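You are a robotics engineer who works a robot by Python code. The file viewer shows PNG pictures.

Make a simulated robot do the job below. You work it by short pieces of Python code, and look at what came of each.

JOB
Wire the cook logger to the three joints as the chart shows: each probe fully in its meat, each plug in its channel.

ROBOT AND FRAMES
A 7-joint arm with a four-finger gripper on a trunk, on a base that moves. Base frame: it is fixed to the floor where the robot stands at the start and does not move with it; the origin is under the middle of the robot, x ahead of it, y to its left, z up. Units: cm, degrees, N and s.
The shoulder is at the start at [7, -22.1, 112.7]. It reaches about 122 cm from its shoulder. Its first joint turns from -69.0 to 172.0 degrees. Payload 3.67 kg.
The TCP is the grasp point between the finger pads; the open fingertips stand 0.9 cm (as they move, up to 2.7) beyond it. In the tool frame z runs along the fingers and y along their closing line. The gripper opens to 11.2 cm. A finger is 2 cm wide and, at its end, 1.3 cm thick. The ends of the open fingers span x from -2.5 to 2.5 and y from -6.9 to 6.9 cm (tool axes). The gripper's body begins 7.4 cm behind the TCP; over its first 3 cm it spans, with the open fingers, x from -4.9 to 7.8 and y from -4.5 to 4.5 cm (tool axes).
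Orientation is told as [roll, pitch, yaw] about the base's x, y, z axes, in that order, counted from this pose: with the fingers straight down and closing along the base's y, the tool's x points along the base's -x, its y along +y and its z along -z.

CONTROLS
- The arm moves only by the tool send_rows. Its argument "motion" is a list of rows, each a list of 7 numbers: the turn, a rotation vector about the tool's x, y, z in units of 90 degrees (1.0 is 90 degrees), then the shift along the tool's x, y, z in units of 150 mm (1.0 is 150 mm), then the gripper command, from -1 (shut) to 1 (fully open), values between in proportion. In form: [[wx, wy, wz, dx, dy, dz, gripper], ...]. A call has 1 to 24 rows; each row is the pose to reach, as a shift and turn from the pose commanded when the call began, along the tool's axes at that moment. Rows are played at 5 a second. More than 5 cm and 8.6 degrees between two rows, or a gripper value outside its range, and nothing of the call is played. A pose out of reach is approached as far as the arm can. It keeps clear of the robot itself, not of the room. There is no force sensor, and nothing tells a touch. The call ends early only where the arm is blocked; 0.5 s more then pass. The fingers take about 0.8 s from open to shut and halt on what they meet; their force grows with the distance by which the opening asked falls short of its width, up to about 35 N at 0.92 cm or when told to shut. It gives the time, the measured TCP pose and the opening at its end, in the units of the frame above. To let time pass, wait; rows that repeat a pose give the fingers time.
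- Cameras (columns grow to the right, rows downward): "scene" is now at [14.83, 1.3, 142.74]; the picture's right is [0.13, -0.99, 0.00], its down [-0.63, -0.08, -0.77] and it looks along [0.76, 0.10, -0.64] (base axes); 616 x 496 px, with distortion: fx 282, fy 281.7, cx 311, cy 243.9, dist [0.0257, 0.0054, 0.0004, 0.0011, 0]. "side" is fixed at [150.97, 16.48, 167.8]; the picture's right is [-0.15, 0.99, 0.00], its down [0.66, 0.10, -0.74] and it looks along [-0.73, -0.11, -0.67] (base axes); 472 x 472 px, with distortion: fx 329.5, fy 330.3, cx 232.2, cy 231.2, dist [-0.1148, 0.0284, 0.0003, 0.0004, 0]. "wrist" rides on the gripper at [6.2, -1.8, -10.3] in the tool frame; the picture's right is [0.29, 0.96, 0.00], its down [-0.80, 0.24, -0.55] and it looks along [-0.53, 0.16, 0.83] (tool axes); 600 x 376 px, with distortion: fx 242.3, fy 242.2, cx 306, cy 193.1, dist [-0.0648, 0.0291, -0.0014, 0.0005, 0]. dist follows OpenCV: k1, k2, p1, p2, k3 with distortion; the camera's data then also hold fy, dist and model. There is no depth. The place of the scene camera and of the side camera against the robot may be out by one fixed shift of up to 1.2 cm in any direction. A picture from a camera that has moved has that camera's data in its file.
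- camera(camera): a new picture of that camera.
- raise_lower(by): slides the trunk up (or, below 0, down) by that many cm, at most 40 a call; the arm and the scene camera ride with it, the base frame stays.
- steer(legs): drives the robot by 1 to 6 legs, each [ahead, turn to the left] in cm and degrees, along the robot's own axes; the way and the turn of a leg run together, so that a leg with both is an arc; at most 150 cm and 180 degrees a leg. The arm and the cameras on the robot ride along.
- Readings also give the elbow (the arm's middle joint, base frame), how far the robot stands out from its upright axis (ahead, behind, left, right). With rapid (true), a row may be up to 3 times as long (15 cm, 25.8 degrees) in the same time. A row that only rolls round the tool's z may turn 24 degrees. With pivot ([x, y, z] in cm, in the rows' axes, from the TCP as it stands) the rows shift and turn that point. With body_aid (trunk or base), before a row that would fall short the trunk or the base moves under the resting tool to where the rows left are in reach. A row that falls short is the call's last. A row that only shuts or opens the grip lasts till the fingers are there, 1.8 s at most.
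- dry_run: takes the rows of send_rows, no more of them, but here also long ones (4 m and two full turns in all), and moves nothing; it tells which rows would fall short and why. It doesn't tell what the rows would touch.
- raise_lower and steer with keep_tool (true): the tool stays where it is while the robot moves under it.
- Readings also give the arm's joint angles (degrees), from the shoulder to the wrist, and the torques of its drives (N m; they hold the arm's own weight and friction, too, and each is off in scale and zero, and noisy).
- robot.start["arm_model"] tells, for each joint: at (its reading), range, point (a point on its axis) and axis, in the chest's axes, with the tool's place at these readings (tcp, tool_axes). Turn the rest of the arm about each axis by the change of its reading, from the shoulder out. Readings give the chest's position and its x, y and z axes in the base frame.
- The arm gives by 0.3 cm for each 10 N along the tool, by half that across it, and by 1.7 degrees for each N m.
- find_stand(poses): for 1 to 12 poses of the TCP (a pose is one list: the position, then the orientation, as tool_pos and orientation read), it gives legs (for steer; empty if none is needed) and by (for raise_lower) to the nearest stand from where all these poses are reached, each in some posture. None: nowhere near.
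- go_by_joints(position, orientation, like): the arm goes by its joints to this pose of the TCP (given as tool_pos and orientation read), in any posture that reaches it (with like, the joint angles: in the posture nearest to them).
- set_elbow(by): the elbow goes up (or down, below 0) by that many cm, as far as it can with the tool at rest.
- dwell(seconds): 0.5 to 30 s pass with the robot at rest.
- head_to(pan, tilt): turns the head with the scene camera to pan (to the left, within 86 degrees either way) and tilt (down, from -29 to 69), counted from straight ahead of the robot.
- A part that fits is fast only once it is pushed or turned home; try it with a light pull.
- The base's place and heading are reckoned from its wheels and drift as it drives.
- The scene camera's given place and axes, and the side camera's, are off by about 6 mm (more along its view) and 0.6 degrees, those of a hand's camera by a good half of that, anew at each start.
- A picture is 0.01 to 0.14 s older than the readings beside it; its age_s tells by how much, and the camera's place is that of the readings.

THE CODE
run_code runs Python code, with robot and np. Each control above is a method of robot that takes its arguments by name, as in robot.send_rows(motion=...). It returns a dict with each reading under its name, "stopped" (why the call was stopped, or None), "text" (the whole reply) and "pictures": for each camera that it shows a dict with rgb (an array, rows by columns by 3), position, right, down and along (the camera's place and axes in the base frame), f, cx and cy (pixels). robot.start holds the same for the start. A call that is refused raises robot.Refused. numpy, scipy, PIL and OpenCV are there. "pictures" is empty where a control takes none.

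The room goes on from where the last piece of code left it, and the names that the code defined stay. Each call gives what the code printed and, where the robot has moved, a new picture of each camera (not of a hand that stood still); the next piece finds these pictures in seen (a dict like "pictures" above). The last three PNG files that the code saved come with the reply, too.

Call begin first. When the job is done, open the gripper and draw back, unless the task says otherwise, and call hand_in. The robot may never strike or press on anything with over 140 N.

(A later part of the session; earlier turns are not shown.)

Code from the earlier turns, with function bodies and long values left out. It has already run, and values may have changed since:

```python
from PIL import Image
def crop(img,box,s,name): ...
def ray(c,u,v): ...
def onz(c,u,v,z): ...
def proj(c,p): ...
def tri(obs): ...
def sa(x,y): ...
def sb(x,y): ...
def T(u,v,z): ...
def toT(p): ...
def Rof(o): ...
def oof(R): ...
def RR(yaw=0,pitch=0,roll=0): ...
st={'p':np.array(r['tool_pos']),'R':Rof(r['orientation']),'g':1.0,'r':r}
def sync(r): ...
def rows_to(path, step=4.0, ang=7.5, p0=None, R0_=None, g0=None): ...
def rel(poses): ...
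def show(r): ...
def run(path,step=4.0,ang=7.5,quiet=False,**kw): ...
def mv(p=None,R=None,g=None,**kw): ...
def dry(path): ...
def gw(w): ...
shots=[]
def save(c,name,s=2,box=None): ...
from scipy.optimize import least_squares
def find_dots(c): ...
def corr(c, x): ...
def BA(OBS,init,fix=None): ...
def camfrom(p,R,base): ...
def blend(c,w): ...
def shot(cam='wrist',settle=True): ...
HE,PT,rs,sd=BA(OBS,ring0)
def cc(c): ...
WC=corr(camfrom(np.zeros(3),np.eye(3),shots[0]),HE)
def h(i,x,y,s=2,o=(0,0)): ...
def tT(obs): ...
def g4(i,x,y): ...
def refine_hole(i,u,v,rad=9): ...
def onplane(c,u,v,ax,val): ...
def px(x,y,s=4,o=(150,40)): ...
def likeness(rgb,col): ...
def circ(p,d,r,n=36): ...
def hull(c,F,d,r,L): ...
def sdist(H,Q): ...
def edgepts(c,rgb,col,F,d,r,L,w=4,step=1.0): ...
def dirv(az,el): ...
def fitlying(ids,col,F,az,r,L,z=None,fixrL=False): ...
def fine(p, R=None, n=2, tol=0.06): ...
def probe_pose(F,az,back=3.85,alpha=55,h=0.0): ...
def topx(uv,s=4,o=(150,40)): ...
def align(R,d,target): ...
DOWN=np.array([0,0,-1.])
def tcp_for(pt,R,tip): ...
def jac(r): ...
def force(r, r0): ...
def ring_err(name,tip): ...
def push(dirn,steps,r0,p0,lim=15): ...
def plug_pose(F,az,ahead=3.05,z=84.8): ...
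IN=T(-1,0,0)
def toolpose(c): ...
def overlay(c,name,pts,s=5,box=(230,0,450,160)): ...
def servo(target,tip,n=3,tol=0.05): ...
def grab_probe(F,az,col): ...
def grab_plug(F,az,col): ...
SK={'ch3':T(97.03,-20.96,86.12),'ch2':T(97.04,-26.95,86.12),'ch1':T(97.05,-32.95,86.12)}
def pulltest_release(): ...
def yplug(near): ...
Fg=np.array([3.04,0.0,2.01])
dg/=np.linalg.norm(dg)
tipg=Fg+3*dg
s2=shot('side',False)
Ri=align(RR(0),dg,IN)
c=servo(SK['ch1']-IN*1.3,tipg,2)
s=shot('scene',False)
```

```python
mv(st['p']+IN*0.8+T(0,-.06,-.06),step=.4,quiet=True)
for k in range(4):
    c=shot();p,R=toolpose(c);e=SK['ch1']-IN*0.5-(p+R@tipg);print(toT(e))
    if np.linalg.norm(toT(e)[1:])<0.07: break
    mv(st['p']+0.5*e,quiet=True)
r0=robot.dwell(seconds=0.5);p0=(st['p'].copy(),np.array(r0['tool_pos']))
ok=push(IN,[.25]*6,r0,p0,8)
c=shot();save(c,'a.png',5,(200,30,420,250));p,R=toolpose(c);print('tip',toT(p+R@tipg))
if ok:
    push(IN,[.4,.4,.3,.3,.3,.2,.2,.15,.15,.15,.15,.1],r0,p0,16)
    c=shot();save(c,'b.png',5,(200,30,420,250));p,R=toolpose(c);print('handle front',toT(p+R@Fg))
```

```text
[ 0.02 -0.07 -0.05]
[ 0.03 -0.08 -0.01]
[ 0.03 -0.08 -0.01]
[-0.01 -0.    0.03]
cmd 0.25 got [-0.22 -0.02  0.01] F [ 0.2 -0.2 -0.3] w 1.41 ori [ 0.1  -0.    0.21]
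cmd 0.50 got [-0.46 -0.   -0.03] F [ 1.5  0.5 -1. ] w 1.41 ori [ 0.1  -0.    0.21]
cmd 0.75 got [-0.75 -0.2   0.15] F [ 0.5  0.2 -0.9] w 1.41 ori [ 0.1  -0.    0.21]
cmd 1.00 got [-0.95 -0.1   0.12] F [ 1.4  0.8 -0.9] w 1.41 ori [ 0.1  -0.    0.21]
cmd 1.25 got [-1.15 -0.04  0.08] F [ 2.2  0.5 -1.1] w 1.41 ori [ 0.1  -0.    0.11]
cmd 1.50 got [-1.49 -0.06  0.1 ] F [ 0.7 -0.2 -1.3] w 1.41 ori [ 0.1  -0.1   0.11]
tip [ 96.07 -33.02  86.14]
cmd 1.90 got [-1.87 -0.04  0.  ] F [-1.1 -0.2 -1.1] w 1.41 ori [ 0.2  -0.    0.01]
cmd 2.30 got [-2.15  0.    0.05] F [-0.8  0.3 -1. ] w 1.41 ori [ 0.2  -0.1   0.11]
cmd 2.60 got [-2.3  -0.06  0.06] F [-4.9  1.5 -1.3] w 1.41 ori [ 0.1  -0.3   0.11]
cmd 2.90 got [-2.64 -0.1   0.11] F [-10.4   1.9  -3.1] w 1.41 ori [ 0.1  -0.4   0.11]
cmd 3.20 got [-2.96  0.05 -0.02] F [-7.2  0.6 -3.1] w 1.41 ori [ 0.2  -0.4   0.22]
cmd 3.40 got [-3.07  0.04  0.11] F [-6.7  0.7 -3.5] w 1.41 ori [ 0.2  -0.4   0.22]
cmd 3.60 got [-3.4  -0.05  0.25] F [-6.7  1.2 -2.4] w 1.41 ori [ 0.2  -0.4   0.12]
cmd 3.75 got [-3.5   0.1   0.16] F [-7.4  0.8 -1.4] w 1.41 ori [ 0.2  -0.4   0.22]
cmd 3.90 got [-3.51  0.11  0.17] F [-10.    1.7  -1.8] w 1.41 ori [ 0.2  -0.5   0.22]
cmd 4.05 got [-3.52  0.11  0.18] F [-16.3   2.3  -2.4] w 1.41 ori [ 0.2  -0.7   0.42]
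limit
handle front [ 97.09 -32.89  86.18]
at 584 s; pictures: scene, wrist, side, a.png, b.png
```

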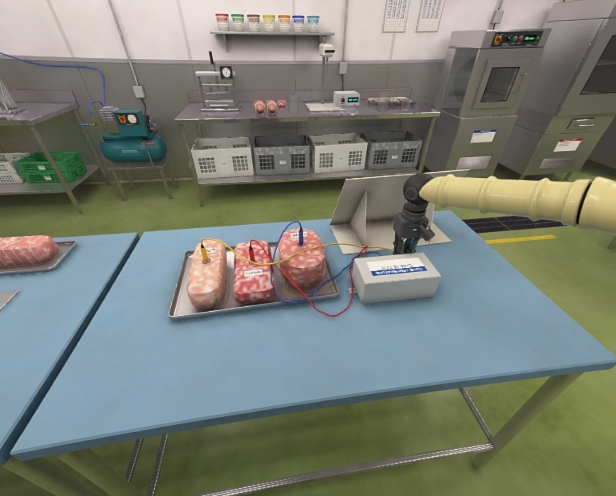

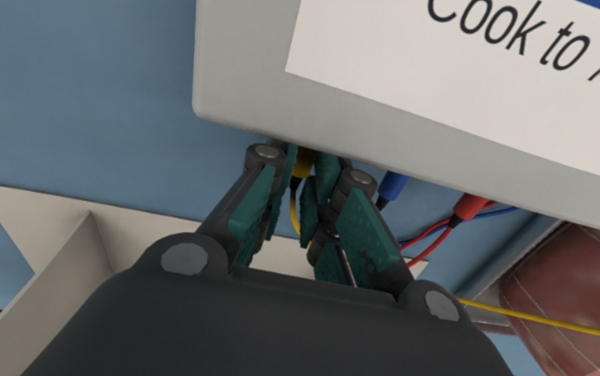

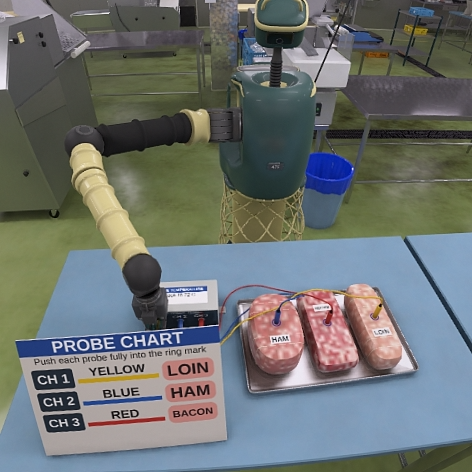

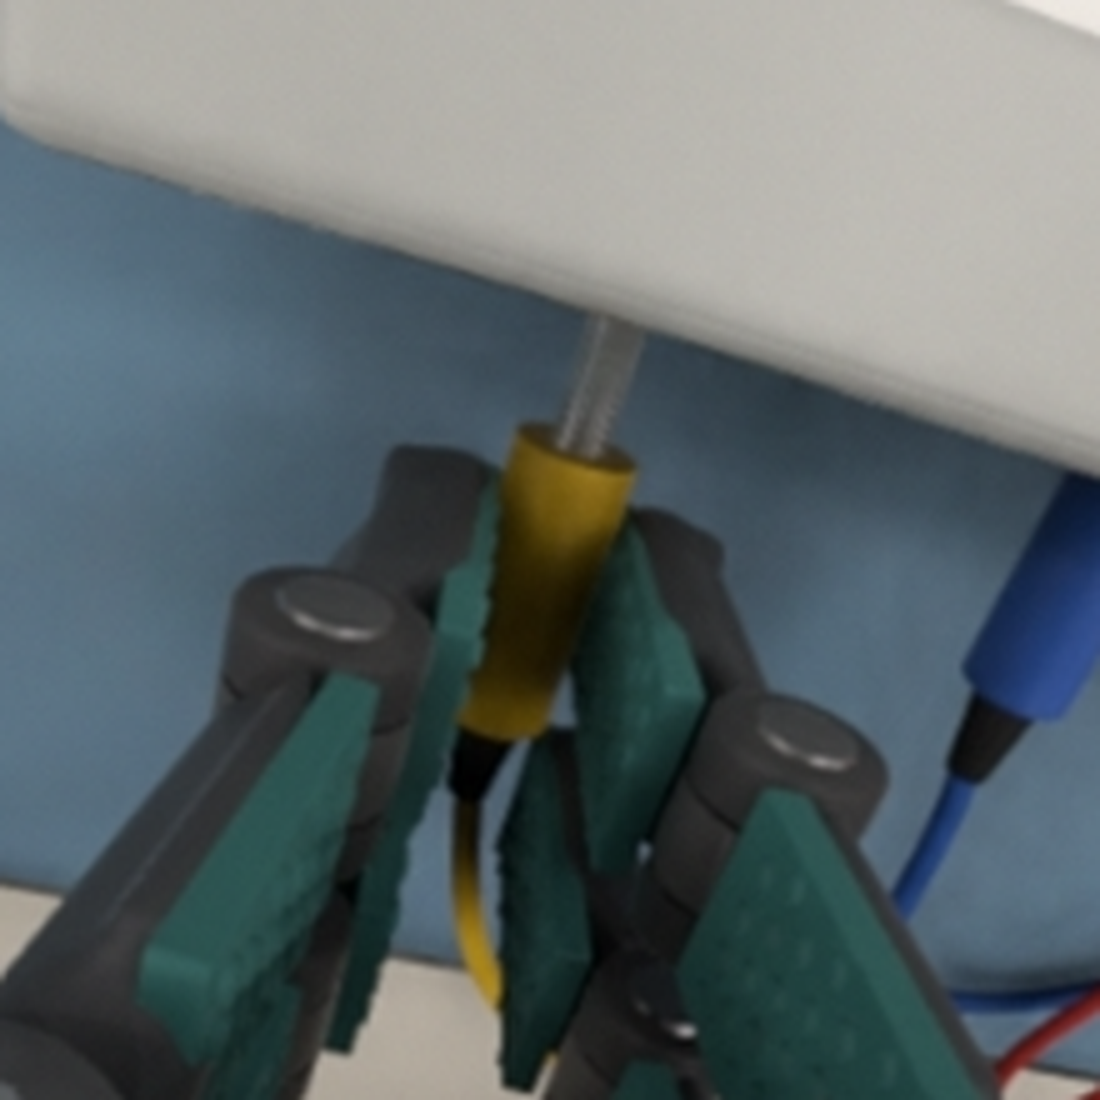

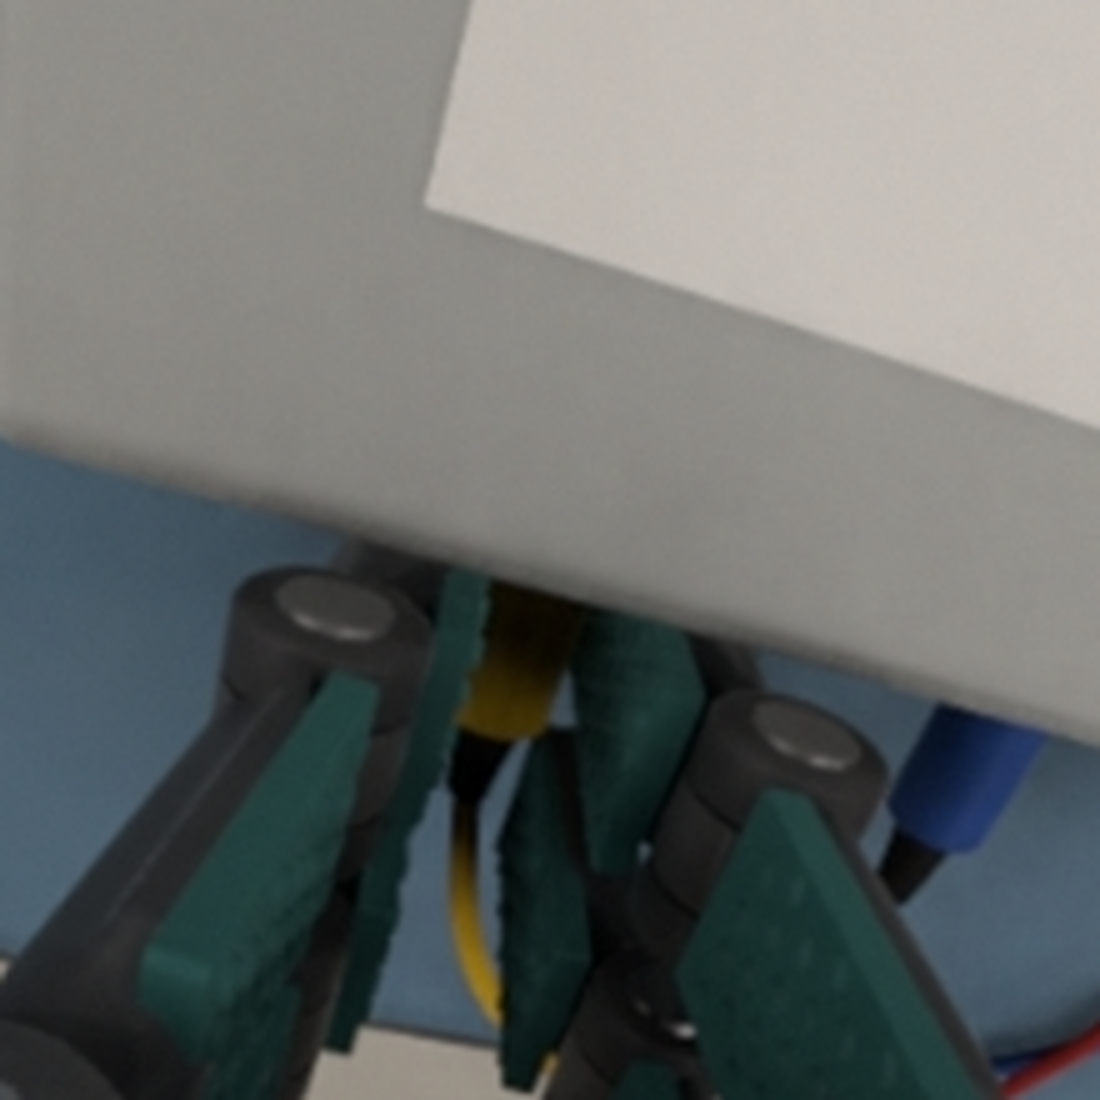

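```python
pulltest_release()
mv(st['p']+[0,0,3],step=1.5,quiet=True)
mv(T(105.3,-30.5,94.5),step=1.5)
c=shot();save(c,'a.png',3,(150,0,600,260))
for col,k in[('yellow','ch1'),('blue','ch2'),('red','ch3')]:
    print(col,fitlying([c['id']],col,toT(SK[k]),180,.68,3.35,z=86.12,fixrL=True))
```

```text
pull [-3.51  0.11  0.17] [-6.3  1.7 -2.6]
pull [-3.49  0.1   0.13] [ 2.1  1.9 -0.7]
pull [-3.57 -0.06  0.07] [ 7.1  2.  -1.7]
cmd 3.70 got [-3.58 -0.06  0.1 ] F [-2.3  1.2 -4.9] w 1.41 ori [ 0.2  -0.2   0.21]
cmd 3.90 got [-3.58 -0.05  0.12] F [-9.9  2.2 -4.5] w 1.41 ori [ 0.1  -0.4   0.31]
cmd 4.05 got [-3.51  0.04  0.09] F [-16.7   2.9  -4. ] w 1.41 ori [ 0.2  -0.6   0.42]
limit
cmd -3.75 got [-3.5   0.03  0.07] F [-6.   2.1 -3.7] w 1.41 ori [ 0.2  -0.4   0.32]
t 595.1 T [105.15 -30.58  94.52] ori [0.2 0.  0. ] err [-0.15 -0.08  0.02] aerr [ 0.2  -0.    0.11] w 3.15 stop None 
  q [111.7, 48.0, 60.2, 82.6, -73.6, -79.0, 29.2] elb [ 62.21 -50.68 124.87]
yellow (array([ 97.16, -32.94,  86.12, 180.33,   0.69,   3.35]), 0.383788748735539, [141])
blue (array([ 97.1 , -26.93,  86.12, 179.84,   0.68,   3.35]), 0.3420844472872036, [147])
red (array([ 97.06, -20.98,  86.12, 179.86,   0.68,   3.35]), 0.25618408366638284, [141])
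at 596 s; pictures: scene, wrist, side, a.png
```

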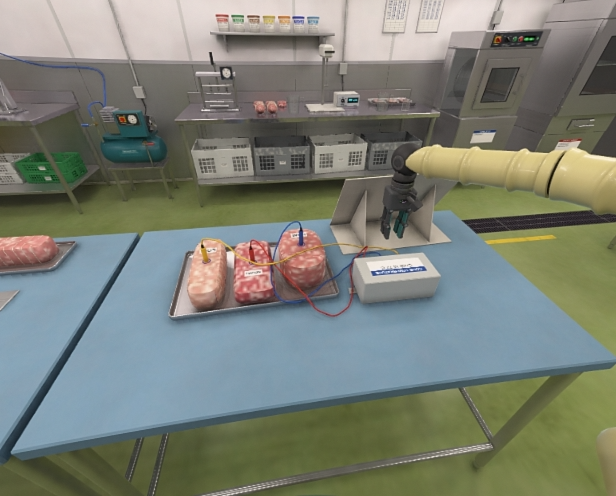

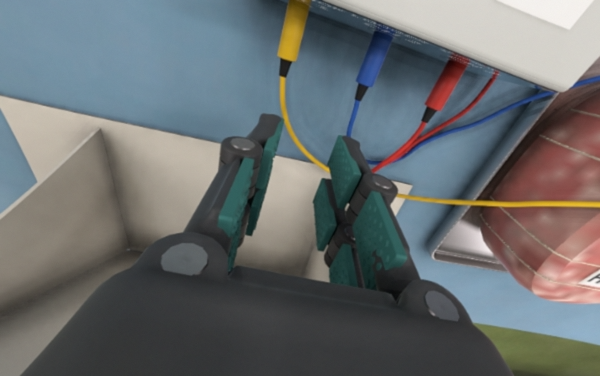

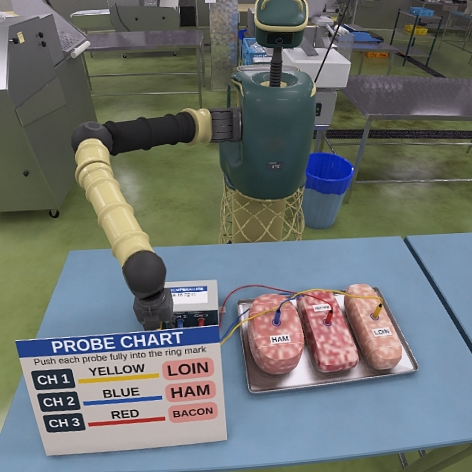

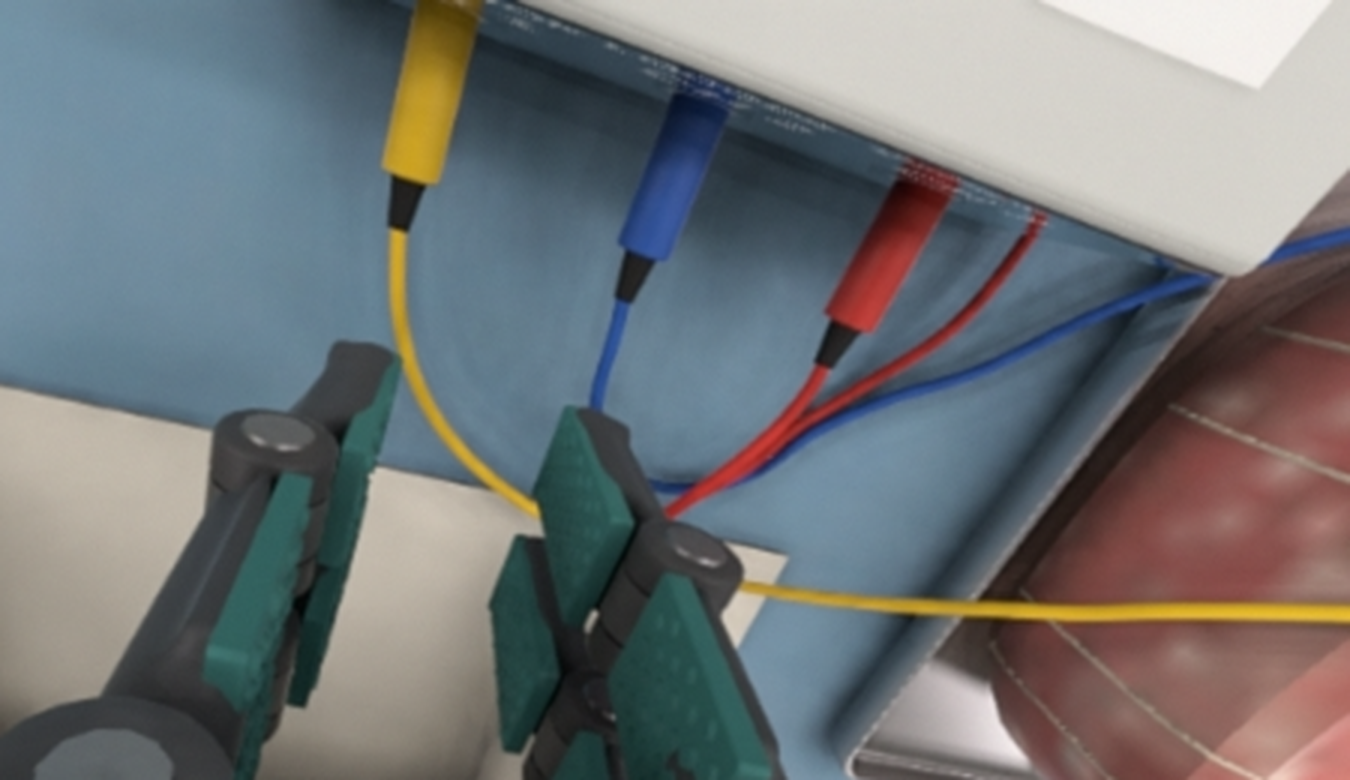

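```python
run([(T(102,-30,108),None,None),(T(86,-10,112),None,1.0)])
ids={}
for name,col,v in[('ham','blue',-1),('bacon','red',14),('loin','yellow',28)]:
    mv(T(89,v+1.5,105 if name=='ham' else 103),RR(0,-5),quiet=True);c=shot();ids[name]=c['id']
tiles=[]
for name,col in[('loin','yellow'),('bacon','red'),('ham','blue')]:
    c=shots[ids[name]];k=cc(c);x=np.array([0.,0,0])
    for w in(5,3):
        E=edgepts(k,c['rgb'],col,PT[name]+x,DOWN,.68,5.0,w)
        x=least_squares(lambda x:np.r_[sdist(hull(k,PT[name]+x,DOWN,.68,5.0),E),x[:2]*30],x,loss='soft_l1',f_scale=.5).x
    print(name,'handle front - ring',toT(x),len(E))
    u,v=proj(k,PT[name]+[0,0,2.5]);u,v=int(u),int(v)
    tiles.append(np.array(Image.fromarray(c['rgb']).crop((u-30,v-40,u+30,v+40)).resize((480,640),Image.LANCZOS)))
Image.fromarray(np.hstack(tiles)[::-1].copy()).save('a.png')
```

```text
t 598.9 T [ 85.96  -9.76 111.99] ori [ 0.  -0.2 -0.1] err [-0.04  0.24 -0.01] aerr [-0.   -0.2   0.01] w 11.19 stop None 
  q [127.8, 46.1, 67.2, 111.0, -64.5, -86.6, 59.0] elb [ 58.22 -49.06 135.01]
loin handle front - ring [ 0.04  0.15 -0.11] 88
bacon handle front - ring [ 0.02  0.06 -0.03] 79
ham handle front - ring [ 0.01  0.01 -0.21] 86
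at 604 s; pictures: scene, wrist, side, a.png
```

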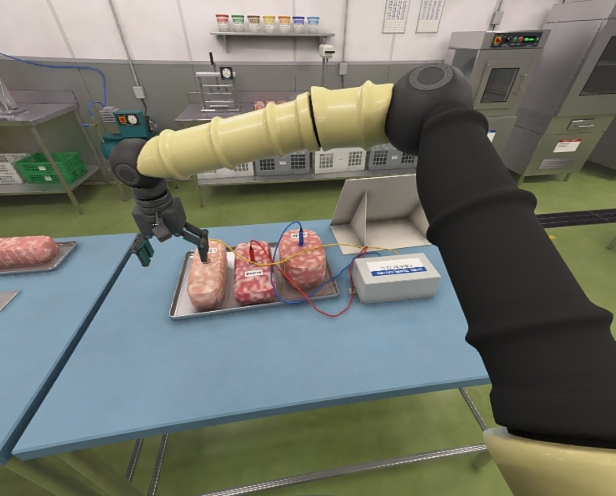

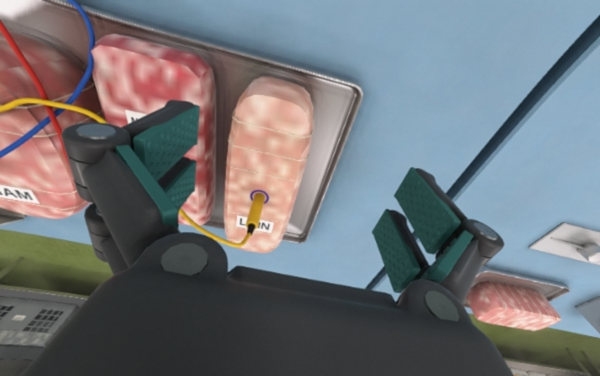

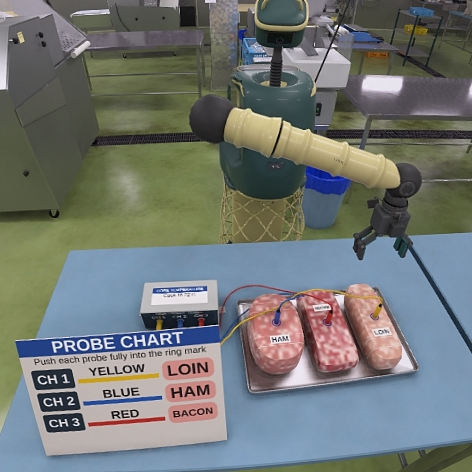

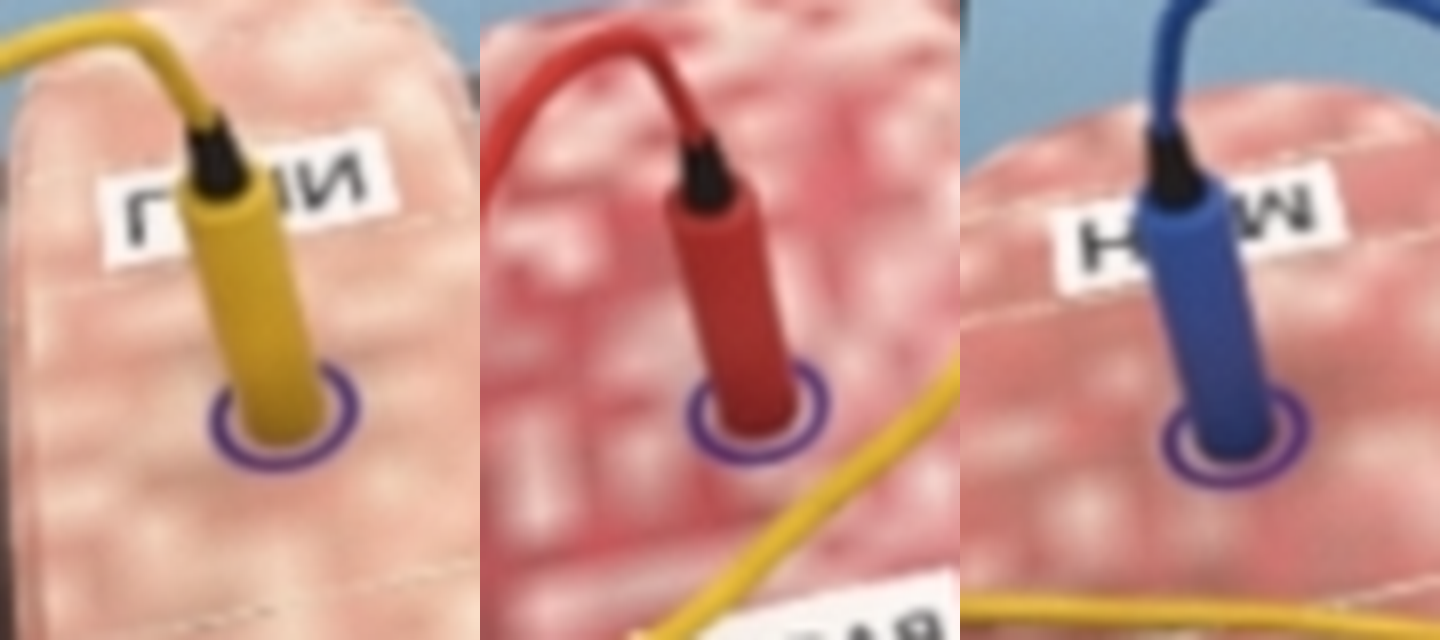

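```python
run([(T(78,28,114),RR(0),1.0),(T(62,30,116),None,1.0)])
robot.dwell(seconds=5)
s2=shot('side');save(s2,'a.png',5,(120,260,430,410))
```

```text
t 606.5 T [ 61.91  30.05 116.15] ori [ 0.1 -0.1  0. ] err [-0.09  0.05  0.15] aerr [ 0.1 -0.1  0. ] w 11.19 stop None 
  q [131.1, 7.4, 85.6, 112.8, -51.2, -76.7, 99.1] elb [ 66.43 -17.09 147.14]
at 612 s; pictures: scene, wrist, side, a.png
```

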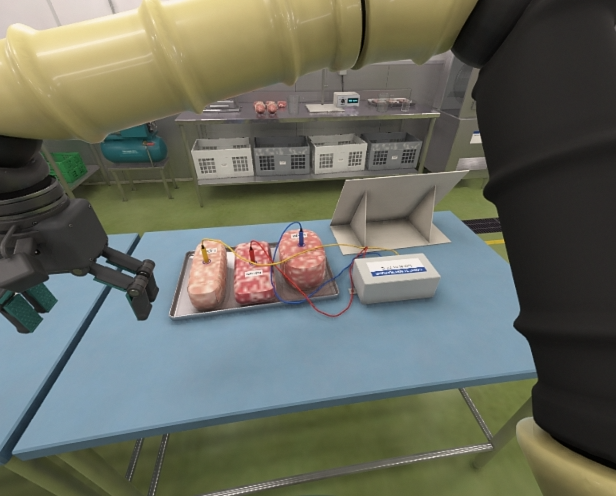

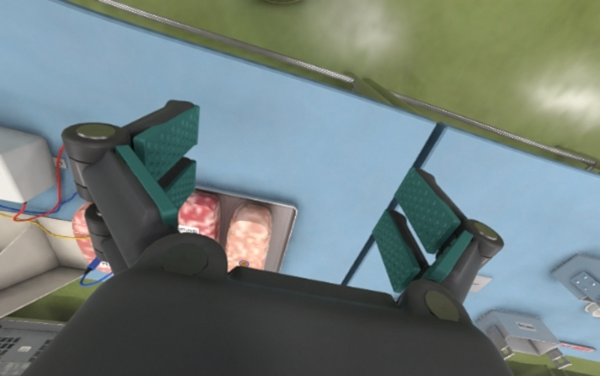

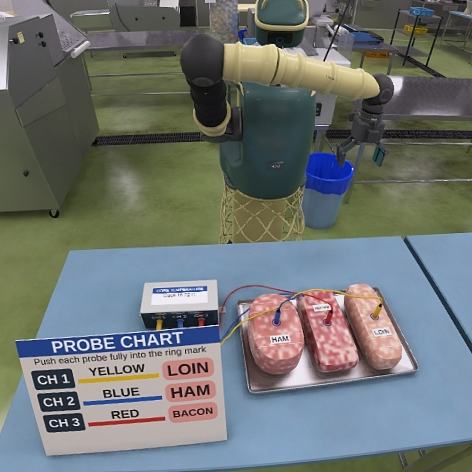

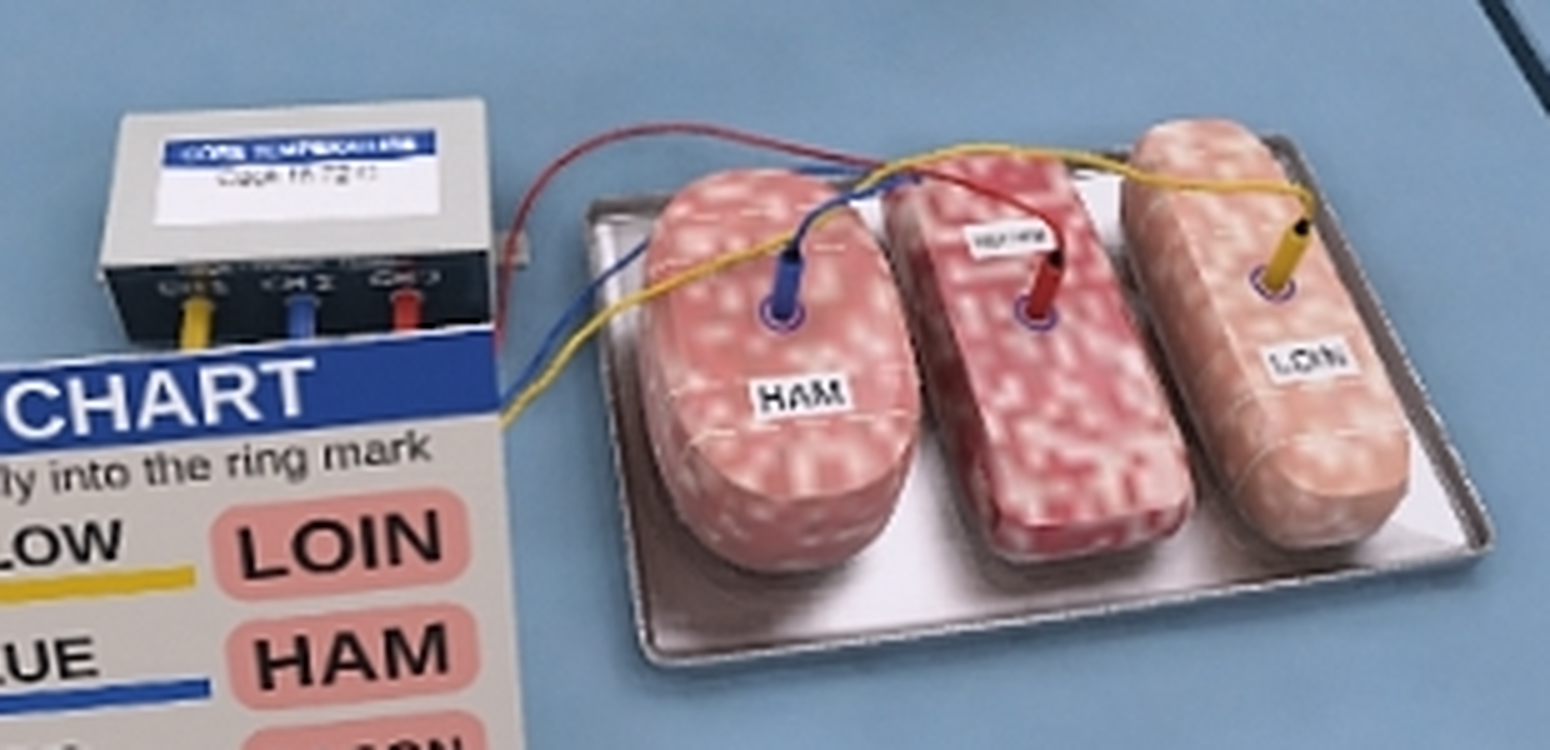

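Request:
hand_in()

```text
Handed in.
```

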